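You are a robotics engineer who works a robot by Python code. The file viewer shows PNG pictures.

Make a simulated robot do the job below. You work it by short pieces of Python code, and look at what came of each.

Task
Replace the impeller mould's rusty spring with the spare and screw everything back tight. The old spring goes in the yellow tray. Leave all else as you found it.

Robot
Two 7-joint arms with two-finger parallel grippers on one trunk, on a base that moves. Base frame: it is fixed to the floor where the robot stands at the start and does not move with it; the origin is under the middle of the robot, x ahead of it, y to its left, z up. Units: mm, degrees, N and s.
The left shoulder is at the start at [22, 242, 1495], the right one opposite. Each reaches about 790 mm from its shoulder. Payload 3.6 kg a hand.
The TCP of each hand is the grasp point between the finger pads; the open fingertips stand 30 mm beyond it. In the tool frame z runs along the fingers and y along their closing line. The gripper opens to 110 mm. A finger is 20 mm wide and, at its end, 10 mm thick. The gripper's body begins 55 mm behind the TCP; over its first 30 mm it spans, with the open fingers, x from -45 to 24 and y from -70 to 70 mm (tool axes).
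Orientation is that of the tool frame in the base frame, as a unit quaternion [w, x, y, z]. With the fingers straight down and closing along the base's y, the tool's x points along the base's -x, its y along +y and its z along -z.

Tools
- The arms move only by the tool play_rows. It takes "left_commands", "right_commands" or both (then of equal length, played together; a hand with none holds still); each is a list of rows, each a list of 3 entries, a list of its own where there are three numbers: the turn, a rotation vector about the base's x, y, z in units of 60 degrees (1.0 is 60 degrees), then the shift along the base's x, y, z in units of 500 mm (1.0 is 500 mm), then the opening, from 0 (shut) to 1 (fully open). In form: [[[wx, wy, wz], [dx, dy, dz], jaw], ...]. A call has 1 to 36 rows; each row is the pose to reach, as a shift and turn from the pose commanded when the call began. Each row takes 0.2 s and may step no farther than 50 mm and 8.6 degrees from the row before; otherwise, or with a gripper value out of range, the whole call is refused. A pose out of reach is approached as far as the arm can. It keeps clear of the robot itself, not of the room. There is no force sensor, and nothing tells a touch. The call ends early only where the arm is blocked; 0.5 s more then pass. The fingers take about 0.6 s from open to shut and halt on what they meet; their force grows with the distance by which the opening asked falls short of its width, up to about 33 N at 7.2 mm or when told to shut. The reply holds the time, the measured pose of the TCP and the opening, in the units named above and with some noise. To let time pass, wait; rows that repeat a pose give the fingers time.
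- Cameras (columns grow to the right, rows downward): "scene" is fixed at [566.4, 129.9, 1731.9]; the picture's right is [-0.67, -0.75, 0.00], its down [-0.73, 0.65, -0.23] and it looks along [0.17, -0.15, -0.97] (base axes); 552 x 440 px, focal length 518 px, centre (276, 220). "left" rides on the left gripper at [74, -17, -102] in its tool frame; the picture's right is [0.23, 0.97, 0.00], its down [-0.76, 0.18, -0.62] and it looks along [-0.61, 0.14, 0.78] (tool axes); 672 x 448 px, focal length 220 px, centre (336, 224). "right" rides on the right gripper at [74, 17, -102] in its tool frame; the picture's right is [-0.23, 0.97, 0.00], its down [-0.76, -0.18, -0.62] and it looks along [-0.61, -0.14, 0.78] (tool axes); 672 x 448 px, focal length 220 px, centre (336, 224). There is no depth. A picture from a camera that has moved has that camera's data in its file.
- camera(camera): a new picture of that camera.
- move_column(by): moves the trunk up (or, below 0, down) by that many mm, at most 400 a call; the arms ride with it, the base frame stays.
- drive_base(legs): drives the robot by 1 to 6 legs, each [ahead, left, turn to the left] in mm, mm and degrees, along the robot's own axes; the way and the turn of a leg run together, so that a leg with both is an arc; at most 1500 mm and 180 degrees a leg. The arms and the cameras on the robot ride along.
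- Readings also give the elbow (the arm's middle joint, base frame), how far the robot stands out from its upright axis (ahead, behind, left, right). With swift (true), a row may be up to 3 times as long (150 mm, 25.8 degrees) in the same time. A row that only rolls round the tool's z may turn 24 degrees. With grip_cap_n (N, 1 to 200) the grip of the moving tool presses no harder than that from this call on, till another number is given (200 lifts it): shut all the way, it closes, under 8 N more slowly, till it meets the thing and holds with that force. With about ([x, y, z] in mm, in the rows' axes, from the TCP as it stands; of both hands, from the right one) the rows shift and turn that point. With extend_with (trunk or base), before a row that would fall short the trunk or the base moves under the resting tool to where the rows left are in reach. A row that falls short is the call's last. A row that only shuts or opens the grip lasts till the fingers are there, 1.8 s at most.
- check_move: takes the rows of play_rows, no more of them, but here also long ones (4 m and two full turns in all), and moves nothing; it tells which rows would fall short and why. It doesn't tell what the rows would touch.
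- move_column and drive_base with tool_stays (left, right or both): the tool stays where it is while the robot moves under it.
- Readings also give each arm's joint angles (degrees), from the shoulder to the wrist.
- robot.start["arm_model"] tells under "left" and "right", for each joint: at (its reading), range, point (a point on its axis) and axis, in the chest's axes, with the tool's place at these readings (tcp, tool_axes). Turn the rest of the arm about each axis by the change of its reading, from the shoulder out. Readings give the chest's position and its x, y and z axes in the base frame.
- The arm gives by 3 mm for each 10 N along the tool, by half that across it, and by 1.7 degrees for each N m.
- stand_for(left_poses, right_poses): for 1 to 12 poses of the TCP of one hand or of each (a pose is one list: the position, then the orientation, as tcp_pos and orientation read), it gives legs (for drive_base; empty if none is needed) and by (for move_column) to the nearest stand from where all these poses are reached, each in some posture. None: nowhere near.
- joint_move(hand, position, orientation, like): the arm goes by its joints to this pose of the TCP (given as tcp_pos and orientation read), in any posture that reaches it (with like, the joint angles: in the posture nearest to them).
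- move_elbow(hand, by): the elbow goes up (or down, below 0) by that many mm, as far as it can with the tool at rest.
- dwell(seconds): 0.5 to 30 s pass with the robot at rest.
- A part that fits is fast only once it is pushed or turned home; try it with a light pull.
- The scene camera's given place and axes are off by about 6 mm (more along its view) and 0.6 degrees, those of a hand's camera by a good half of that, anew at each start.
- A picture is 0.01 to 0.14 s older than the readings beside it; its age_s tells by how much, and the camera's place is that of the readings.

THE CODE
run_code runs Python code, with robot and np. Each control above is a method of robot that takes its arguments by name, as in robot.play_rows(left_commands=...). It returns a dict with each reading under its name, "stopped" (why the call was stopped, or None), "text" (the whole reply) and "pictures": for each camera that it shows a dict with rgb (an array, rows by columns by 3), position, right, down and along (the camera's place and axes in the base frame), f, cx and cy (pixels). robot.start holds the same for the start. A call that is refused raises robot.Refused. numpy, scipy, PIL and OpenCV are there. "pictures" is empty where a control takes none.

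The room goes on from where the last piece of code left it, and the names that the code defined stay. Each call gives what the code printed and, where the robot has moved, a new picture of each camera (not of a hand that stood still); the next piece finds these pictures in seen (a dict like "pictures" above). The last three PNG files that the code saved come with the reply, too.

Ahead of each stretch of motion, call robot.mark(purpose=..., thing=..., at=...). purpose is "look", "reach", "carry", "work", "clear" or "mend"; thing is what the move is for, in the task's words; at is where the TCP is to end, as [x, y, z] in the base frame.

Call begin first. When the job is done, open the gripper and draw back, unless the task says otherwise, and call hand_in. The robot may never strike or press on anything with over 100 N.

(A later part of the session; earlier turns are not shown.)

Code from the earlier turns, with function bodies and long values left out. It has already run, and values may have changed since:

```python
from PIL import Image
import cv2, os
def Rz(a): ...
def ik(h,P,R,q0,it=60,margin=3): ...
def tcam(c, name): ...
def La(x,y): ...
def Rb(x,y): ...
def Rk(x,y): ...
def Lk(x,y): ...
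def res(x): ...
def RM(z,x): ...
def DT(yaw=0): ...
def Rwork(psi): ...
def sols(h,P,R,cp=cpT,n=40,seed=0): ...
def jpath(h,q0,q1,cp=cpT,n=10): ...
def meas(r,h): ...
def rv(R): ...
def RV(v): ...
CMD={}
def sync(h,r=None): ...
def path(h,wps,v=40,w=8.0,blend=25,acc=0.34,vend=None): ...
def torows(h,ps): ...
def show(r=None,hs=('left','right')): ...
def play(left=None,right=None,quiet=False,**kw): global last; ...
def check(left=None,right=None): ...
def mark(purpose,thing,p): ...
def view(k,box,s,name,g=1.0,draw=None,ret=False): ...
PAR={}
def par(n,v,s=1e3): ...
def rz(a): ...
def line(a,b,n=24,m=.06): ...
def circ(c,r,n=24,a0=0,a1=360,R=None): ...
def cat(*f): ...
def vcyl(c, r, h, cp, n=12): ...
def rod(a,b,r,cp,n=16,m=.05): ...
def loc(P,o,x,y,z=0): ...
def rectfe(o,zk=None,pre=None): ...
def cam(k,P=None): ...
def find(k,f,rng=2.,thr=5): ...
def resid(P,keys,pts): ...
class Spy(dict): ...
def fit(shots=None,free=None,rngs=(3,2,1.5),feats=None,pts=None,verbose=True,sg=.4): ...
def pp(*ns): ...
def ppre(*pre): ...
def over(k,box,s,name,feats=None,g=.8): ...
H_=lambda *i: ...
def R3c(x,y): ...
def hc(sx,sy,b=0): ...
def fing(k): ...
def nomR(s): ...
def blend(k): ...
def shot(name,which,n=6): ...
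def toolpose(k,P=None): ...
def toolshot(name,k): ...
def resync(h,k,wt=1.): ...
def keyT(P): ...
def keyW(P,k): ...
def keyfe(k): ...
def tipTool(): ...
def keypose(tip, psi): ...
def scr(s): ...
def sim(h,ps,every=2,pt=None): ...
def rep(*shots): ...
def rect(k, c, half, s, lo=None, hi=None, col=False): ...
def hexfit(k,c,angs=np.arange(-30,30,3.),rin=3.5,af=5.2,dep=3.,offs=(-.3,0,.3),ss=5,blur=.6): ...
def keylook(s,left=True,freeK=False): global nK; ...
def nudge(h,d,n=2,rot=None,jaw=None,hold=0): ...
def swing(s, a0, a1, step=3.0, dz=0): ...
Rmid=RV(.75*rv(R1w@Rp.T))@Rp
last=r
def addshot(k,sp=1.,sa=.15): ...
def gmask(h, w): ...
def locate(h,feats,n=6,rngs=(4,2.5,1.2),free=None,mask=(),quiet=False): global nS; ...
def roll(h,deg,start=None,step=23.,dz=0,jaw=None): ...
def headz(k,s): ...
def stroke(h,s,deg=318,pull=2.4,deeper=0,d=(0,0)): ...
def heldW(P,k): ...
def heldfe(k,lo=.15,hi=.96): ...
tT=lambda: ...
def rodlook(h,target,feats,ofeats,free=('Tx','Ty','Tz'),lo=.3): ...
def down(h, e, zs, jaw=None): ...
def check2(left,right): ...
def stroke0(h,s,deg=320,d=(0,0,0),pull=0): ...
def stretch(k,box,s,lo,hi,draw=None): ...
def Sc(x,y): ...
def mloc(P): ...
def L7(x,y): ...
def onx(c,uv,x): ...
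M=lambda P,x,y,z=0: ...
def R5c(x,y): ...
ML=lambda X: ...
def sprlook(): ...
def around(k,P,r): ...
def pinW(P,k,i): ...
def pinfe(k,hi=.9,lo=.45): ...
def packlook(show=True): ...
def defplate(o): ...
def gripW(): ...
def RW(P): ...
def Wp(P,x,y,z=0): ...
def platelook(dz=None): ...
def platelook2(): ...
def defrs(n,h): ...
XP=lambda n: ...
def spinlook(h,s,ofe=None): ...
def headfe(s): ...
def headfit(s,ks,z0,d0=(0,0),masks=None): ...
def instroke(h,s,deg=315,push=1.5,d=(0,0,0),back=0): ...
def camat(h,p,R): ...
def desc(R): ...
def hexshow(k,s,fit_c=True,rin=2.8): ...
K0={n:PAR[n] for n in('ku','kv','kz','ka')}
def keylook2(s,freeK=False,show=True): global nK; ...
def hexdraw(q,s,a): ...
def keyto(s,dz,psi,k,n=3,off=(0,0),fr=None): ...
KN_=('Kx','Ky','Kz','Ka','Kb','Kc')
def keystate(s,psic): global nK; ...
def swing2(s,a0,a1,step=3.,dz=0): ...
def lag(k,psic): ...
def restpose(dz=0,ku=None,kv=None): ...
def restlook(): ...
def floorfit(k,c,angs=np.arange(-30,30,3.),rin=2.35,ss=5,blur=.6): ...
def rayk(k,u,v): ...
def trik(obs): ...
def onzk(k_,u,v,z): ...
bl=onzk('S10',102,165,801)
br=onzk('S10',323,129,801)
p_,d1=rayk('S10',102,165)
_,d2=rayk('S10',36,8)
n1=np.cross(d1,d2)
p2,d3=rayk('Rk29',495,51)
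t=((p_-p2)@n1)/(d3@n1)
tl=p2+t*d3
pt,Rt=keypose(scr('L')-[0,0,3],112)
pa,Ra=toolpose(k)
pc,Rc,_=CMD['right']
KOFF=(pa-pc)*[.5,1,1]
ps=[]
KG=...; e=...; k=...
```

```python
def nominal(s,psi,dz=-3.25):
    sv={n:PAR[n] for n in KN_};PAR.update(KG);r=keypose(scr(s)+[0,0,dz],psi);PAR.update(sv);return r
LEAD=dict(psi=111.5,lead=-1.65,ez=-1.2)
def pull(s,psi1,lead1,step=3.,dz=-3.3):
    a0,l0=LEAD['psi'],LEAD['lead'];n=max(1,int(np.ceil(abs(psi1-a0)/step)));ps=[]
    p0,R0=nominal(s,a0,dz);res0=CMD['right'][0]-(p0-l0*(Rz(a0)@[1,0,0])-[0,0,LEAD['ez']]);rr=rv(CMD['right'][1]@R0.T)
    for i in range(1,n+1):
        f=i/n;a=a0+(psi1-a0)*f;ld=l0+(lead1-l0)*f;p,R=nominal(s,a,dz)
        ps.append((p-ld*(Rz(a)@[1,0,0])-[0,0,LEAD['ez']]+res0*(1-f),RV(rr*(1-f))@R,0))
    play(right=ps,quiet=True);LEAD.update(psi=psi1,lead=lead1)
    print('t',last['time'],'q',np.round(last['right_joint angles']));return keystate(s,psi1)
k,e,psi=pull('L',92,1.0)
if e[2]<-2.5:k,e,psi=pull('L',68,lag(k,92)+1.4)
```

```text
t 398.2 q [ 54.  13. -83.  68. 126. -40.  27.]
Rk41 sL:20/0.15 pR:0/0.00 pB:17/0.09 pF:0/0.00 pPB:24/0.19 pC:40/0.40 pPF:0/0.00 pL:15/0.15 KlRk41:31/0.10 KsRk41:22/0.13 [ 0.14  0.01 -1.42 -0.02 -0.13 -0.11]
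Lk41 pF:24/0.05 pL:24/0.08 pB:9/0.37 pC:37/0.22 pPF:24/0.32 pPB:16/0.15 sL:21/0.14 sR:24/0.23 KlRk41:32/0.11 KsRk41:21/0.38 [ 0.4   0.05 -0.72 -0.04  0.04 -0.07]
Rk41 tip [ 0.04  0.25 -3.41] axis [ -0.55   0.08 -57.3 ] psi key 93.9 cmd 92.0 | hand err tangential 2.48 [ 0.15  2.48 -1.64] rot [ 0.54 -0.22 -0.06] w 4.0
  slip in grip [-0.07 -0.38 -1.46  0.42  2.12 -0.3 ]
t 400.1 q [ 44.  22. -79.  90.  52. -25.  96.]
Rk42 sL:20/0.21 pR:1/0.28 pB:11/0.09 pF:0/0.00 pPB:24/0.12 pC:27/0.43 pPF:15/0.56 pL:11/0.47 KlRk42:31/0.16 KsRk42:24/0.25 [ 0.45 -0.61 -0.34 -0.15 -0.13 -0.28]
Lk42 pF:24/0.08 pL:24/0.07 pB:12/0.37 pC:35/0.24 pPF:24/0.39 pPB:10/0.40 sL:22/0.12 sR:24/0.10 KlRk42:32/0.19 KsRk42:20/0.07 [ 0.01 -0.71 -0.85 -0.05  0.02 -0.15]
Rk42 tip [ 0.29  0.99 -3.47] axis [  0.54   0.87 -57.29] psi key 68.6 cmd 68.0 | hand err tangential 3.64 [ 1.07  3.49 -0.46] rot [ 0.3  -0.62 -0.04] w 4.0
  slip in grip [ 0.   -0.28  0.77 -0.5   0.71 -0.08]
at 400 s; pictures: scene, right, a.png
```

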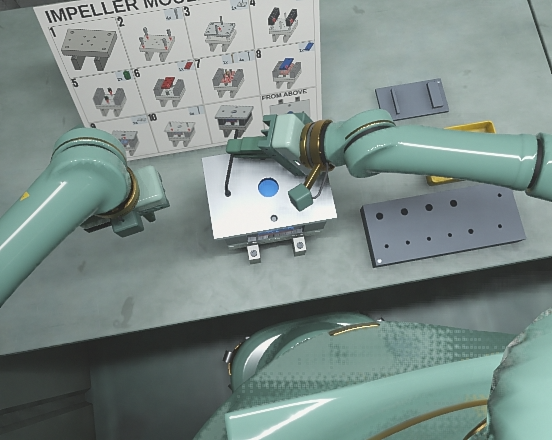

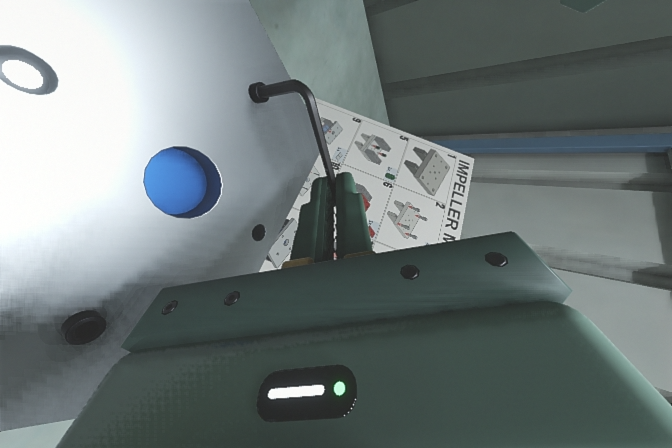

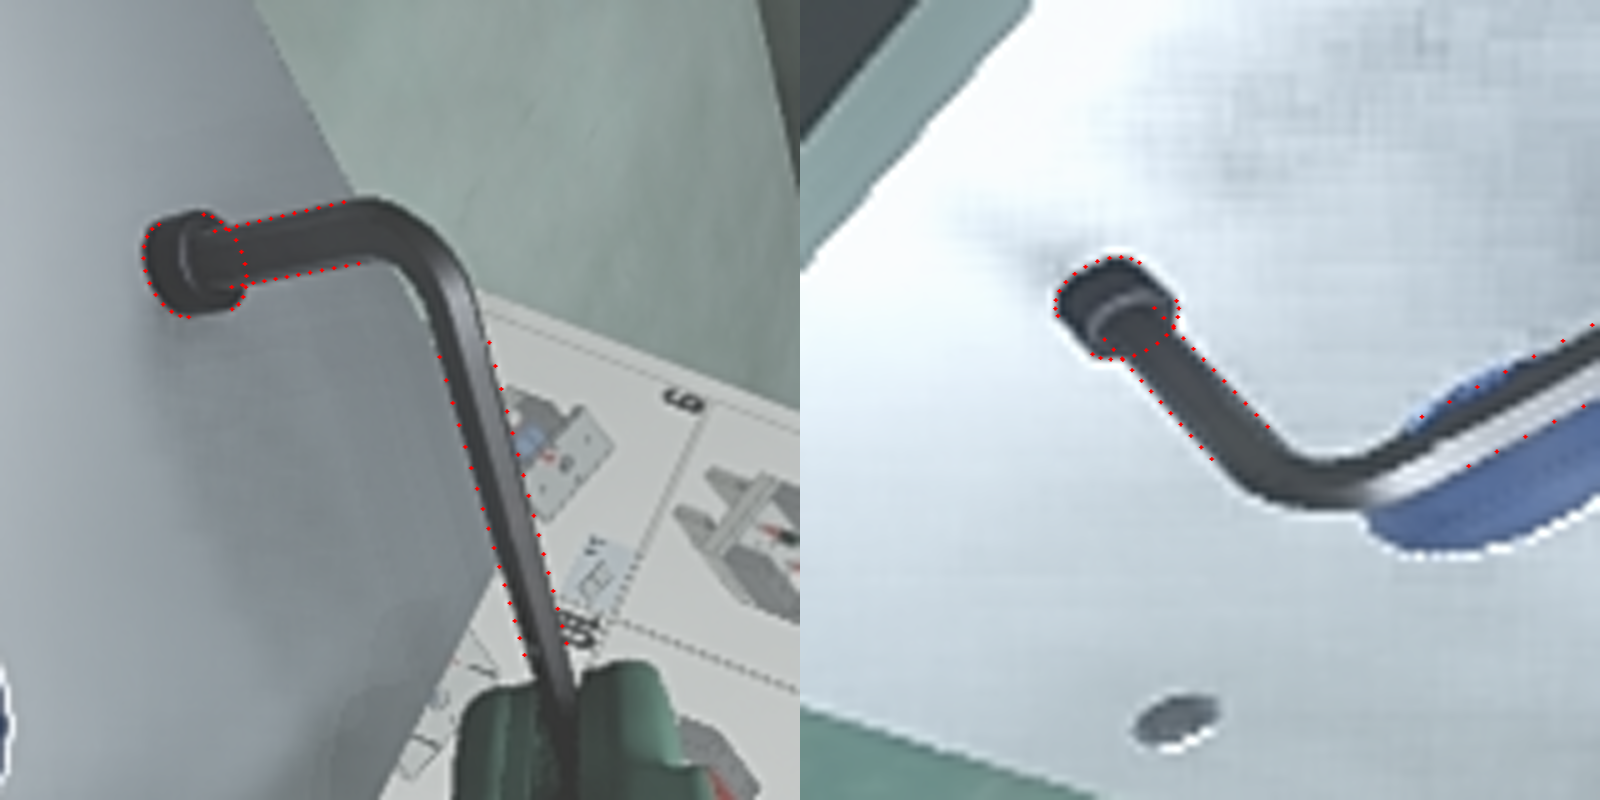

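```python
k,e,psi=pull('L',45,lag(k,68)+.8)
if e[2]<-2.5 and lag(k,45)<5.6:k,e,psi=pull('L',33,lag(k,45)+.6)
```

```text
t 401.9 q [ 16.  14. -55. 102.  14. -45. 121.]
Rk43 sL:20/0.19 pR:0/0.00 pB:7/0.30 pF:13/0.11 pPB:2/0.21 pC:40/0.36 pPF:19/0.39 pL:15/0.14 KlRk43:31/0.18 KsRk43:24/0.18 [-0.07 -0.46  0.03 -0.01 -0.07 -0.18]
Lk43 pF:24/0.13 pL:24/0.07 pB:22/0.38 pC:36/0.22 pPF:24/0.34 pPB:24/0.15 sL:22/0.08 sR:15/0.26 KlRk43:31/0.28 KsRk43:23/0.37 [ 0.34 -0.53  0.07  0.09  0.01 -0.18]
Rk43 tip [-0.07  0.28 -3.15] axis [  0.01   0.17 -57.3 ] psi key 46.1 cmd 45.0 | hand err tangential 3.97 [ 2.77  2.84 -0.47] rot [ 0.57 -0.81  0.26] w 4.0
  slip in grip [ 0.07 -0.36  0.92  0.84  0.89 -0.18]
t 403.1 q [  5.   6. -49. 104.  -2. -52. 129.]
Rk44 sL:20/0.16 pR:0/0.00 pB:4/0.32 pF:17/0.10 pPB:0/0.00 pC:40/0.20 pPF:24/0.36 pL:16/0.07 KlRk44:32/0.18 KsRk44:23/0.18 [ 0.01  0.23 -1.25 -0.17 -0.1  -0.09]
Lk44 pF:24/0.10 pL:24/0.08 pB:22/0.34 pC:34/0.23 pPF:24/0.42 pPB:24/0.12 sL:22/0.10 sR:10/0.27 KlRk44:31/0.21 KsRk44:21/0.27 [ 0.76 -0.48  0.61  0.02  0.01 -0.09]
Rk44 tip [ 0.17  0.34 -3.19] axis [  0.12   0.26 -57.3 ] psi key 35.1 cmd 33.0 | hand err tangential 4.95 [ 4.16  2.69 -0.28] rot [ 0.21 -0.79  0.29] w 4.4
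  slip in grip [ 0.07 -0.73  0.35  0.52  1.79 -0.55]
at 403 s; pictures: scene, right, a.png
```

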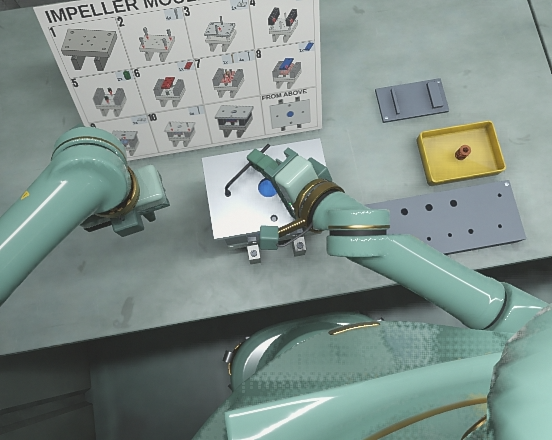

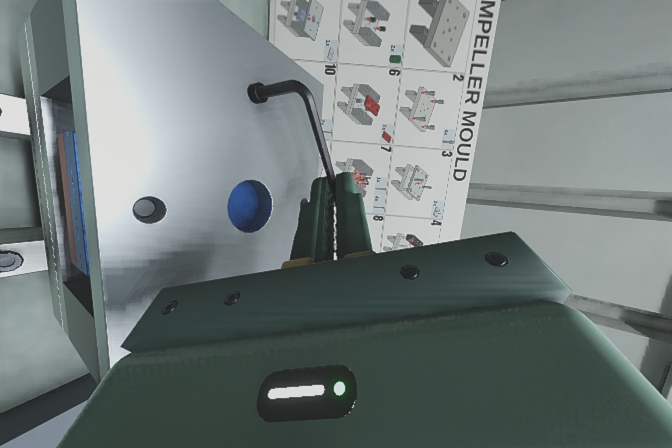

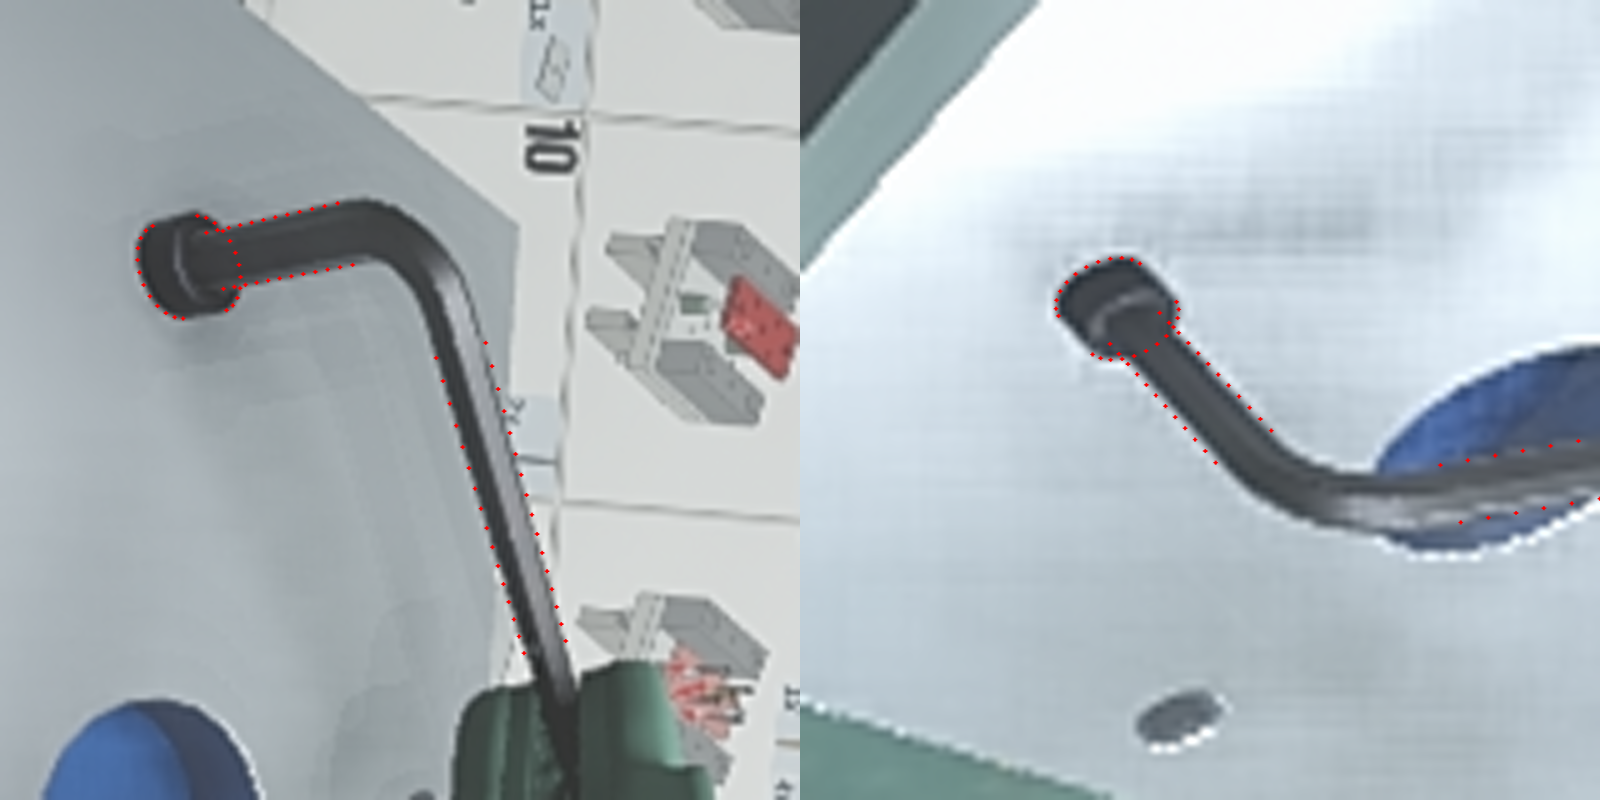

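```python
k,e,psi=pull('L',26,lag(k,33)+1.0,2.4)
```

```text
t 404.2 q [  0.   2. -47. 105. -12. -54. 134.]
Rk45 sL:20/0.14 pR:0/0.00 pB:7/0.25 pF:14/0.10 pPB:0/0.00 pC:40/0.13 pPF:24/0.23 pL:15/0.13 KlRk45:31/0.18 KsRk45:24/0.20 [ 0.82 -0.5  -0.56 -0.17  0.13 -0.08]
Lk45 pF:24/0.09 pL:24/0.08 pB:22/0.31 pC:36/0.18 pPF:24/0.24 pPB:24/0.17 sL:22/0.09 sR:7/0.34 KlRk45:28/0.27 KsRk45:22/0.22 [ 0.68 -0.42  0.7   0.04 -0.02 -0.06]
Rk45 tip [ 0.43  0.51 -2.96] axis [  1.1    1.13 -57.28] psi key 28.5 cmd 26.0 | hand err tangential 6.24 [ 5.7   2.56 -0.39] rot [ 0.25 -0.58  0.48] w 4.2
  slip in grip [-0.01 -0.67  0.21 -0.87  2.   -0.53]
at 404 s; pictures: scene, right, a.png
```

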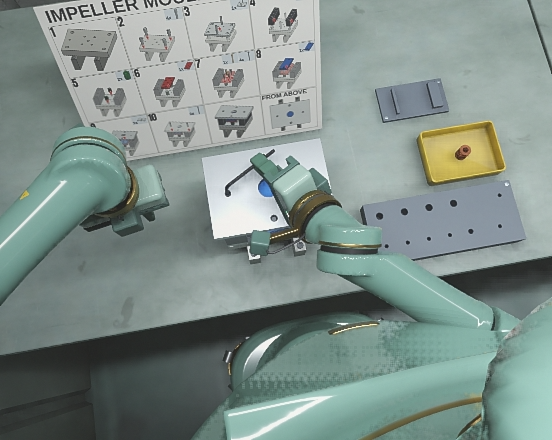

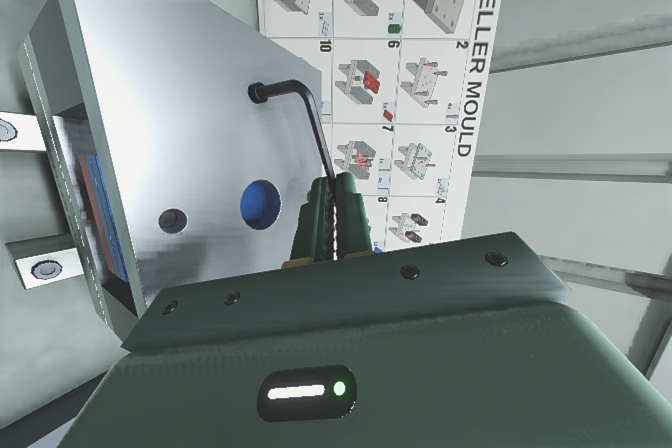

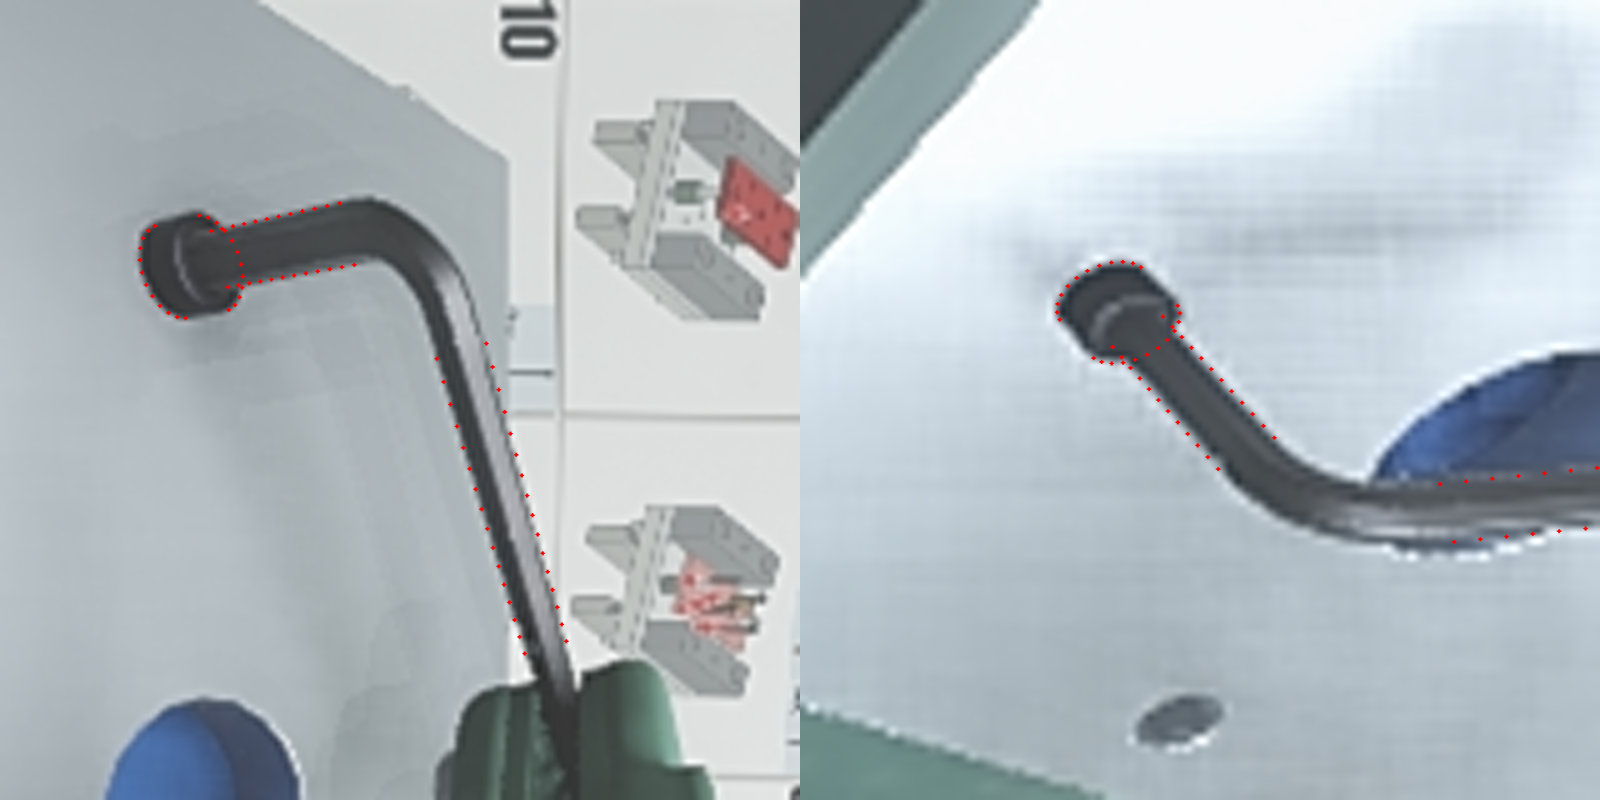

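```python
k,e,psi=pull('L',22.5,lag(k,26)+.8,1.8)
```

```text
t 404.8 q [ -2.  -1. -46. 105. -18. -55. 136.]
Rk46 sL:20/0.19 pR:0/0.00 pB:8/0.36 pF:13/0.12 pPB:0/0.00 pC:40/0.12 pPF:24/0.19 pL:16/0.11 KlRk46:32/0.15 KsRk46:24/0.20 [ 0.59 -0.12 -0.46 -0.03  0.01 -0.07]
Lk46 pF:24/0.08 pL:24/0.05 pB:22/0.38 pC:36/0.22 pPF:24/0.23 pPB:24/0.15 sL:22/0.08 sR:5/0.30 KlRk46:31/0.19 KsRk46:22/0.14 [ 0.6   0.3   0.87  0.12 -0.   -0.17]
Rk46 tip [ 0.32  0.43 -2.95] axis [  0.94   0.89 -57.29] psi key 24.5 cmd 22.5 | hand err tangential 6.81 [ 6.33  2.52 -0.34] rot [ 0.2  -0.67  0.29] w 4.2
  slip in grip [ 0.02 -0.53  0.48 -0.52  1.7  -0.38]
at 405 s; pictures: scene, right, a.png
```

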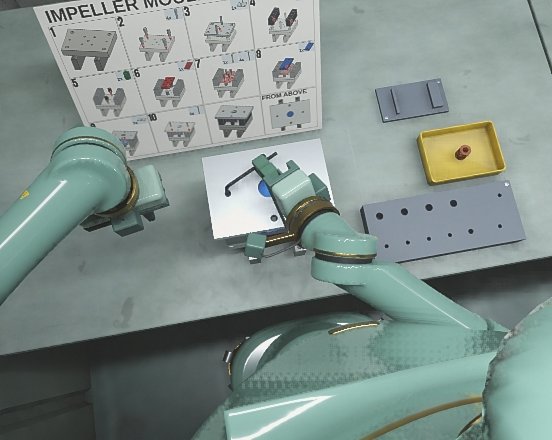

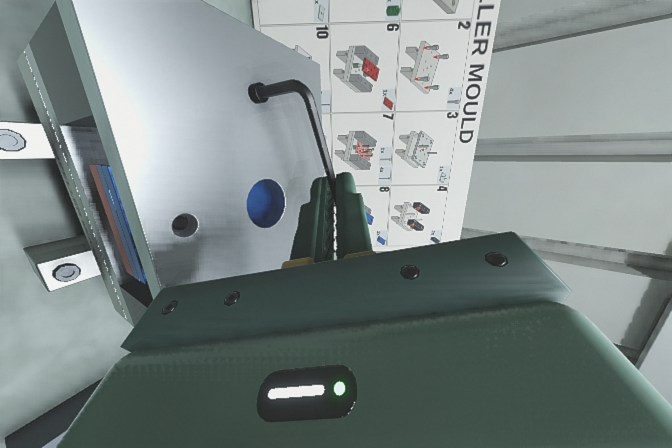

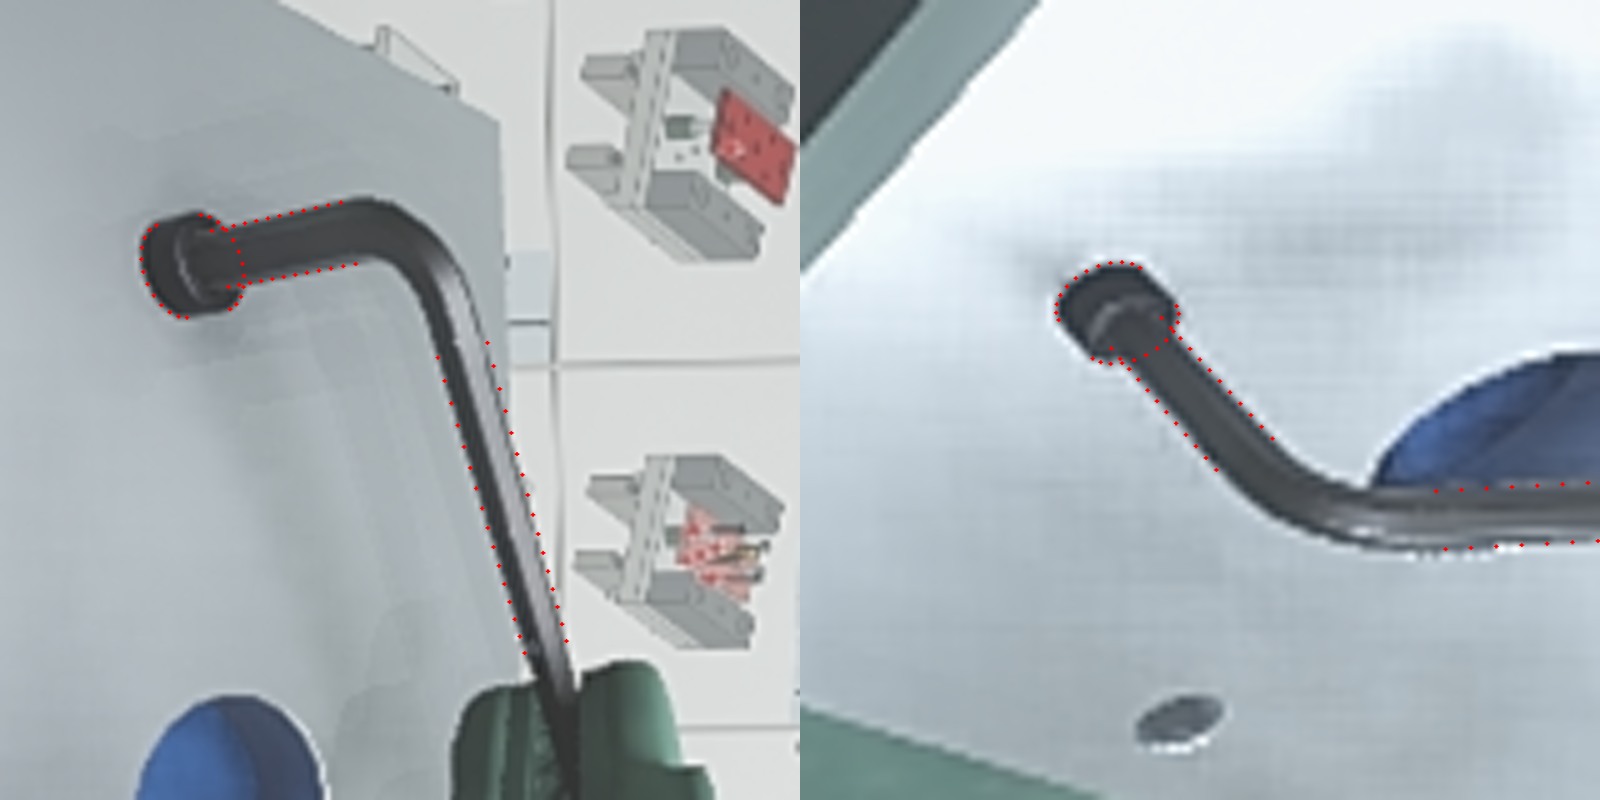

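```python
KG.update(Kz=KG['Kz']+.5,Kb=KG['Kb']+1.7)
pd,Rd=nominal('L',27.2,-3.1);pa,Ra=toolpose(k);pc,Rc,_=CMD['right']
t_=Rz(27)@[1,0,0];r_=Rz(27)@[0,-1,0]
pn=pd-(.5*t_-.3*r_+[0,0,-.2]);r=rv(Rd@Rc.T)
print(pn-pc,r)
mark('clear','left screw',pd+[0,0,15])
play(right=[(pc+(pn-pc)*a,RV(r*a)@Rc,0) for a in(.45,.8,1)])
k,e,psi=keystate('L',25.7)
```

```text
[9.36 2.52 0.35] [-0.77 -0.36  3.23]
t 405.7 rows 3
right at [ 655.45  361.79 1002.9 ] err [-0.19 -0.9  -1.25] rot [0.84 0.06 0.53] w 4.2 q [  0   1 -47 105 -12 -55 133] el [ 314.   79. 1061.]
Rk47 sL:20/0.16 pR:0/0.00 pB:8/0.05 pF:13/0.14 pPB:0/0.00 pC:40/0.10 pPF:24/0.20 pL:16/0.07 KlRk47:32/0.09 KsRk47:24/0.19 [-0.17  0.8   0.02 -0.05 -0.06 -0.12]
Lk47 pF:24/0.06 pL:24/0.08 pB:22/0.37 pC:35/0.17 pPF:24/0.27 pPB:24/0.22 sL:22/0.06 sR:4/0.48 KlRk47:26/0.28 KsRk47:22/0.11 [ 0.39 -0.63  0.75  0.11  0.04 -0.12]
Rk47 tip [ 0.15  0.25 -3.06] axis [  0.49   0.65 -57.29] psi key 26.2 cmd 25.7 | hand err tangential -0.87 [-0.73 -0.5  -0.51] rot [ 0.82 -0.04  0.3 ] w 4.2
  slip in grip [ 0.13  0.19  1.52 -0.32 -1.3   0.35]
at 406 s; pictures: scene, right, a.png
```

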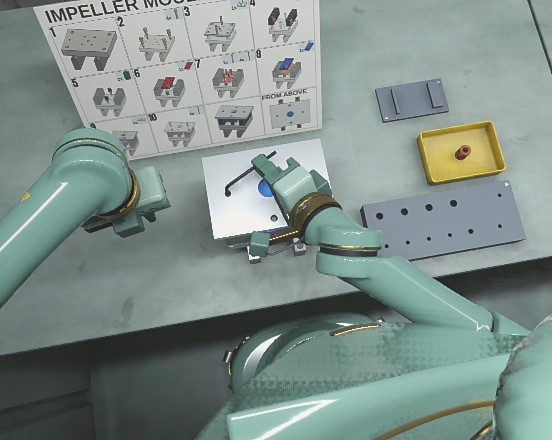

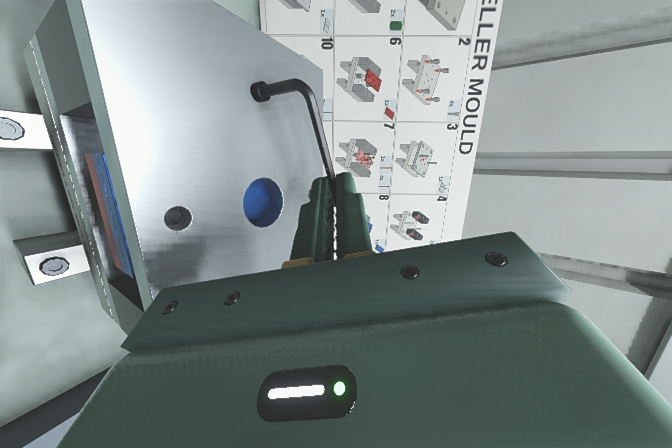

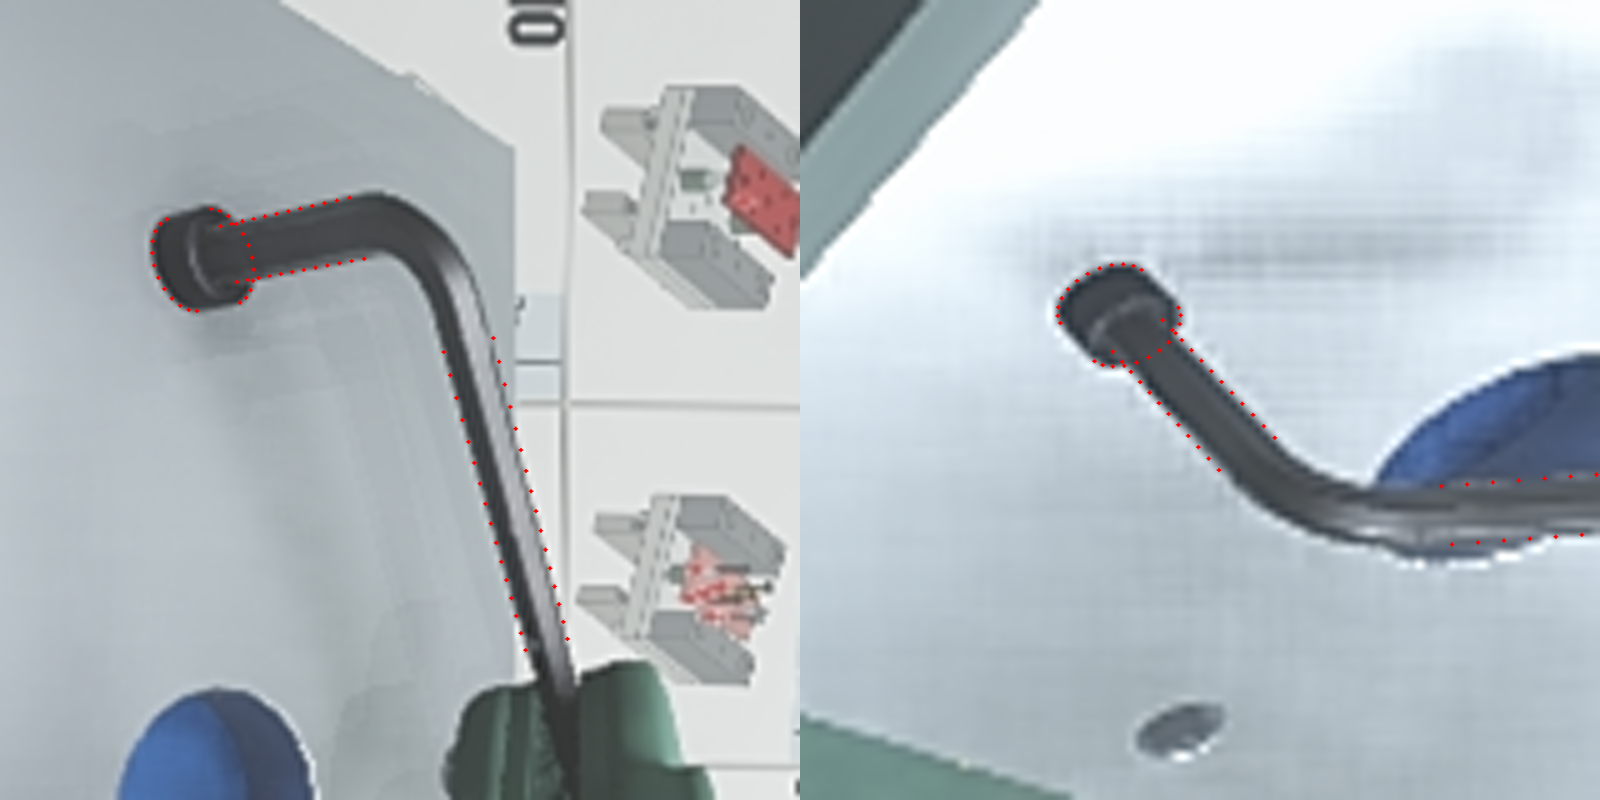

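```python
KG={n:PAR[n] for n in KN_}
play(right=nudge('right',[0,0,2.6],2))
k,e,psi=keystate('L',25.7)
```

```text
t 406.5 rows 2
right at [ 655.17  363.02 1004.2 ] err [-0.47  0.33 -2.55] rot [0.54 0.15 0.59] w 4.2 q [  0   1 -47 105 -11 -56 134] el [ 317.   76. 1060.]
Rk48 sL:20/0.14 pR:0/0.00 pB:7/0.15 pF:13/0.10 pPB:0/0.00 pC:40/0.13 pPF:24/0.18 pL:15/0.07 KlRk48:32/0.11 KsRk48:22/0.18 [ 0.21 -0.44 -0.83 -0.09 -0.   -0.15]
Lk48 pF:24/0.09 pL:24/0.11 pB:22/0.35 pC:36/0.20 pPF:24/0.22 pPB:24/0.14 sL:22/0.11 sR:5/0.13 KlRk48:28/0.27 KsRk48:22/0.15 [-0.66 -0.28  0.25  0.12 -0.03 -0.12]
Rk48 tip [ 0.11  0.2  -3.04] axis [  0.27  -0.1  -57.3 ] psi key 26.4 cmd 25.7 | hand err tangential -0.35 [-0.36 -0.04 -2.36] rot [0.41 0.14 0.43] w 4.2
  slip in grip [ 0.06 -0.27  0.09  0.19 -0.1  -0.28]
at 406 s; pictures: scene, a.png
```

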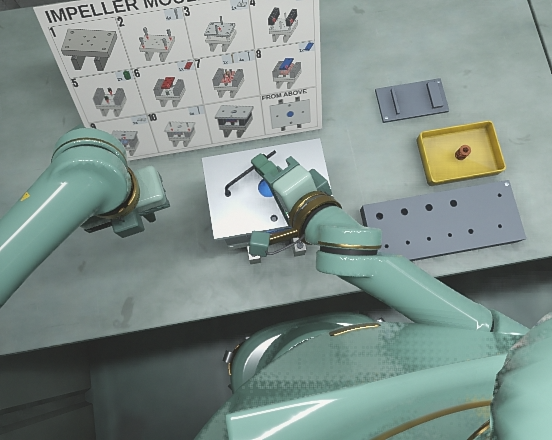

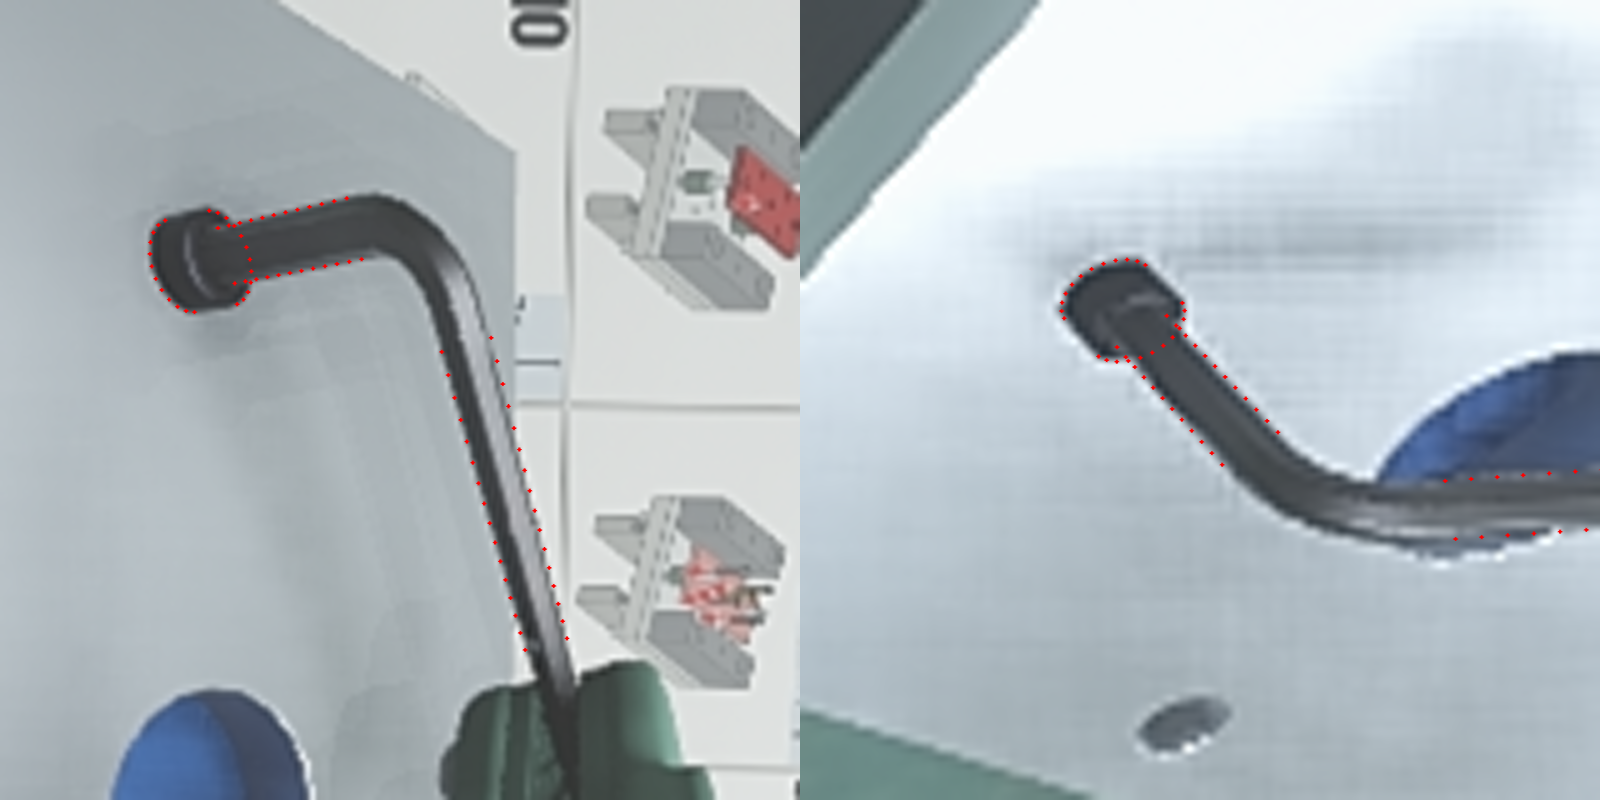

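```python
pc,Rc,_=CMD['right'];t_=Rz(26.4)@[1,0,0];r_=Rz(26.4)@[0,-1,0];c=scr('L')-[0,0,3]
piv=c+61.5*r_;ps=[]
for a in(.35,.7,1):
    Q=RV(2.2*a*t_);p=piv+Q@(pc-piv);R=Q@Rc
    Q=Rz(1.3*a);p=c+Q@(p-c);R=Q@R;ps.append((p,R,0))
play(right=ps)
k,e,psi=keystate('L',27)
```

```text
t 407.6 rows 3
right at [ 657.29  359.75 1006.7 ] err [-0.69 -1.46 -0.02] rot [ 0.4  -0.39 -0.14] w 4.2 q [  1   2 -47 106  -9 -55 133] el [ 318.   71. 1061.]
Rk49 sL:20/0.15 pR:0/0.00 pB:6/0.46 pF:14/0.13 pPB:0/0.00 pC:40/0.11 pPF:24/0.27 pL:16/0.05 KlRk49:32/0.13 KsRk49:24/0.18 [ 0.   -0.05 -0.67 -0.08  0.03 -0.08]
Lk49 pF:24/0.10 pL:24/0.06 pB:22/0.36 pC:31/0.21 pPF:24/0.20 pPB:24/0.12 sL:21/0.07 sR:11/0.38 KlRk49:32/0.20 KsRk49:24/0.06 [ 0.31  0.23  1.12  0.1  -0.04 -0.1 ]
Rk49 tip [ 1.35 -0.85  1.14] axis [ -0.     2.09 -57.26] psi key 27.1 cmd 27.0 | hand err tangential -0.86 [-0.41 -1.1  -0.51] rot [ 0.33 -0.28 -0.25] w 4.2
  slip in grip [ 0.   -0.19 -0.05 -0.23  0.04 -0.2 ]
at 408 s; pictures: scene, right, a.png
```

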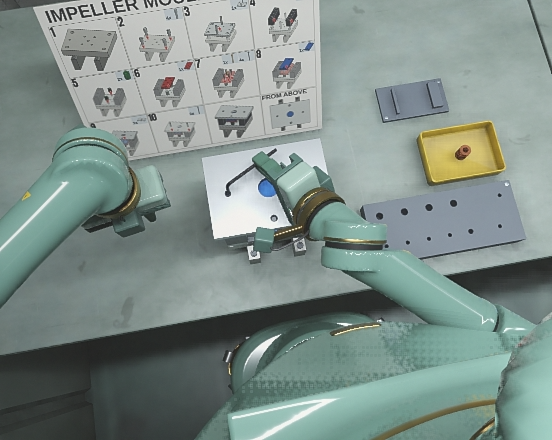

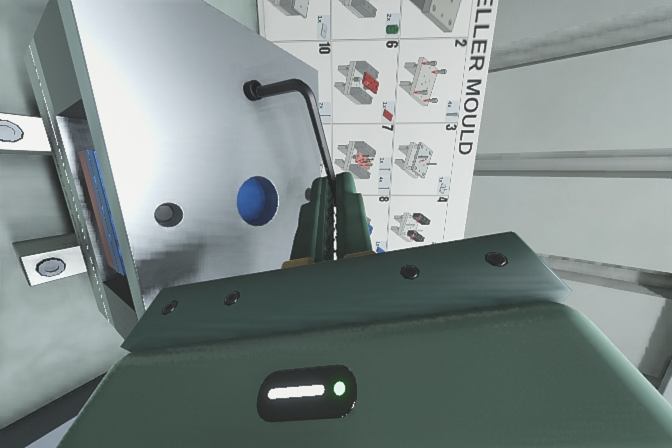

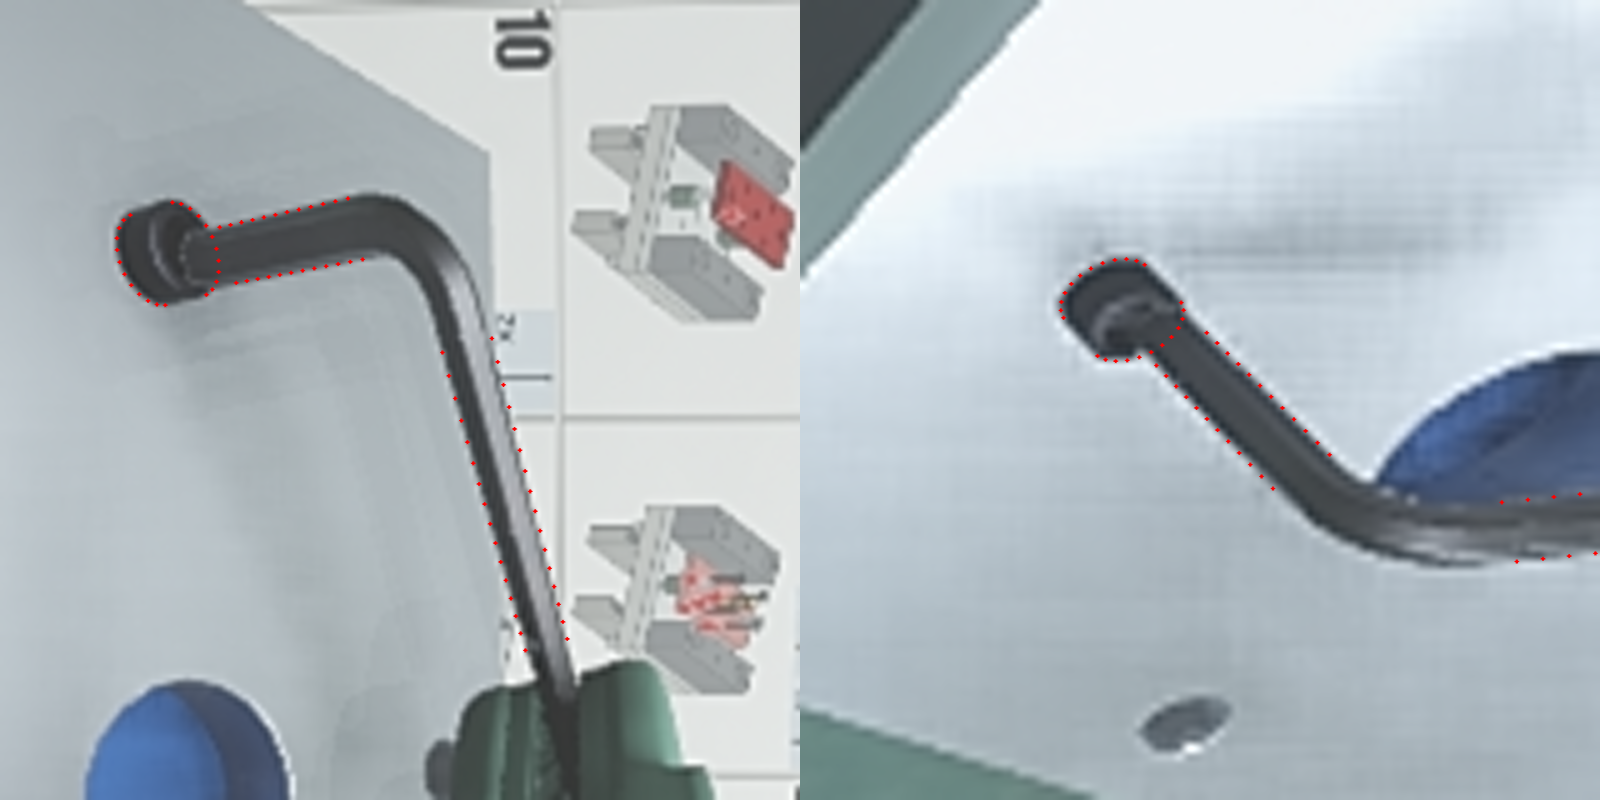

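```python
p,R,j=CMD['right']
pr_,Rr_=restpose(5,kv=K0['kv']);print(pr_,desc(Rr_))
up=[(p+[0,0,5],R,0),(p+[0,0,13],R,0),(p+[0,0,18],R,0)]
sv=list(CMD['right']);CMD['right']=list(up[-1])
prr=path('right',[((675,300,1042),RV(.35*rv(Rmid@R.T))@R,0),((712,175,1030),Rmid,0),(pr_+[-8,5,62],Rr_,0),(pr_,Rr_,0)],blend=20,v=38,acc=.3)
CMD['right']=sv
for q in prr:print(q[0].round(0),(q[0]+q[1]@tipTool()).round(0),desc(q[1]))
sim('right',up+prr,3);check(right=up+prr)
```

```text
[783.02  69.45 847.25] tilt 30 to 0, y 179
[ 660.  354. 1027.] [650. 419. 981.] tilt 60 to 29, y 29
[ 664.  340. 1031.] [649. 402. 983.] tilt 59 to 32, y 37
[ 670.  319. 1037.] [650. 376. 985.] tilt 58 to 36, y 48
[ 677.  295. 1041.] [651. 346. 985.] tilt 57 to 41, y 59
[ 684.  269. 1039.] [654. 313. 980.] tilt 55 to 45, y 69
[ 692.  243. 1037.] [657. 279. 974.] tilt 53 to 50, y 79
[ 700.  217. 1034.] [662. 245. 969.] tilt 50 to 54, y 87
[ 707.  191. 1032.] [668. 210. 964.] tilt 48 to 59, y 95
[ 714.  172. 1026.] [675. 182. 957.] tilt 45 to 62, y 102
[ 718.  165. 1018.] [683. 165. 946.] tilt 41 to 62, y 108
[ 723.  157. 1009.] [691. 147. 936.] tilt 38 to 61, y 113
[ 728.  150. 1000.] [701. 131. 927.] tilt 35 to 59, y 119
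[732. 142. 991.] [711. 114. 919.] tilt 32 to 57, y 124
[737. 135. 982.] [722.  99. 912.] tilt 29 to 53, y 129
[742. 127. 973.] [733.  84. 906.] tilt 27 to 48, y 134
[746. 120. 964.] [745.  70. 901.] tilt 25 to 42, y 139
[751. 113. 955.] [758.  57. 897.] tilt 24 to 35, y 144
[756. 105. 946.] [770.  46. 894.] tilt 24 to 26, y 150
[760.  98. 937.] [783.  36. 891.] tilt 24 to 18, y 156
[765.  90. 928.] [795.  27. 889.] tilt 26 to 11, y 163
[770.  83. 919.] [807.  19. 888.] tilt 28 to 5, y 170
[774.  76. 908.] [818.  13. 884.] tilt 30 to 1, y 178
[779.  72. 880.] [824.  10. 858.] tilt 30 to 0, y 179
[782.  70. 858.] [827.   8. 835.] tilt 30 to 0, y 179
[783.  69. 847.] [828.   7. 824.] tilt 30 to 0, y 179
0 [ 658.  361. 1012.]  cam [ 554.  389. 1079.] [  1.   2. -47. 106.  -7. -56. 133.] 0.1
3 [ 660.  354. 1027.]  cam [ 555.  379. 1093.] [  3.   4. -47. 110.  -2. -60. 130.] 0.0
6 [ 677.  295. 1041.]  cam [ 565.  297. 1100.] [ 15.  23. -49. 117.  26. -61. 115.] 0.0
9 [ 700.  217. 1034.]  cam [ 589.  190. 1090.] [ 32.  44. -59. 112.  57. -47.  84.] 0.0
12 [ 718.  165. 1018.]  cam [ 615.  117. 1073.] [ 45.  49. -69. 104.  80. -48.  50.] 0.0
15 [732. 142. 991.]  cam [ 636.   83. 1047.] [ 49.  47. -73.  98.  78. -55.  33.] 0.0
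18 [746. 120. 964.]  cam [ 659.   51. 1025.] [ 51.  44. -78.  94.  71. -60.  19.] 0.0
21 [760.  98. 937.]  cam [ 684.   24. 1006.] [ 52.  42. -82.  90.  60. -61.   7.] 0.0
24 [774.  76. 908.]  cam [707.   2. 986.] [ 51.  39. -87.  84.  44. -58.  -4.] 0.0
27 [783.  69. 847.]  cam [716.  -4. 926.] [ 48.  32. -89.  68.  38. -46.  -9.] 0.0
right every row is in reach
at 408 s; pictures: scene
```

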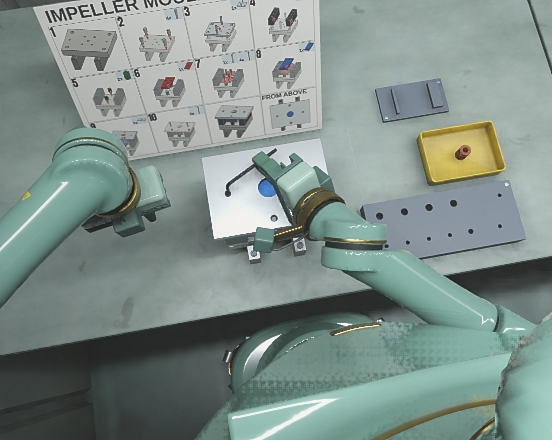

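```python
mark('carry','hex key',pr_)
play(right=up)
k=locate('right',['pF','pL','pC','pPF','sL'],n=12);kHL2=k
floorfit(k,scr('L'))
Image.fromarray(np.hstack([hexdraw(k,'L',0),cv2.resize(view(k,around(k,scr('L'),20),12,None,.5),(480,480))])).save('b.png')
prr=path('right',[((675,300,1046),RV(.35*rv(Rmid@R.T))@R,0),((712,175,1032),Rmid,0),(pr_+[-8,5,62],Rr_,0),(pr_,Rr_,0)],blend=20,v=38,acc=.3)
play(right=prr)
k,o=restlook()
```

```text
t 408.6 rows 3
right at [ 657.82  360.42 1024.6 ] err [-0.16 -0.79 -0.12] rot [ 0.57 -0.17 -0.08] w 4.2 q [  1   2 -46 109  -6 -58 132] el [ 317.   75. 1058.]
R236 pF:18/0.13 pL:17/0.09 pC:40/0.18 pPF:24/0.21 sL:24/0.09 [-0.5   0.11 -1.07 -0.19 -0.09 -0.12]
R236 tool [ 657.27  359.51 1023.3 ] err [-0.71 -1.7  -1.42] rot [ 0.3  -0.28 -0.27]
R236 -30:1.49 -27:1.48 -24:1.46 -21:1.46 -18:1.44 -15:1.43 -12:1.41 -9:1.39 -6:1.37 -3:1.34 0:1.34 3:1.34 6:1.33 9:1.34 12:1.35 15:1.39 18:1.41 21:1.44 24:1.46 27:1.49 best [6.   1.33 3.6  0.2  0.2 ]
t 414.1 rows 25
right at [783.24  69.24 847.9 ] err [ 0.22 -0.21  0.65] rot [-0.17  0.4  -0.25] w 4.2 q [ 47  32 -88  68  39 -47 -10] el [ 503.  -79. 1179.]
R237 hF:18/0.14 hbF:20/0.13 hB:18/0.05 hR:24/0.06 [ 0.07 -0.01 -0.22  0.06 -0.    0.05]
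R237 tool [782.54  68.91 847.4 ] err [-0.48 -0.54  0.14] rot [ 0.04  0.45 -0.23]
key origin [794.28   7.27 824.42] vs [np.float64(795.179570518755), np.float64(7.841601820162842), np.float64(819.4107908727052)] rot [ 0.04  0.45 -0.23]
at 414 s; pictures: scene, right, b.png, a.png
```

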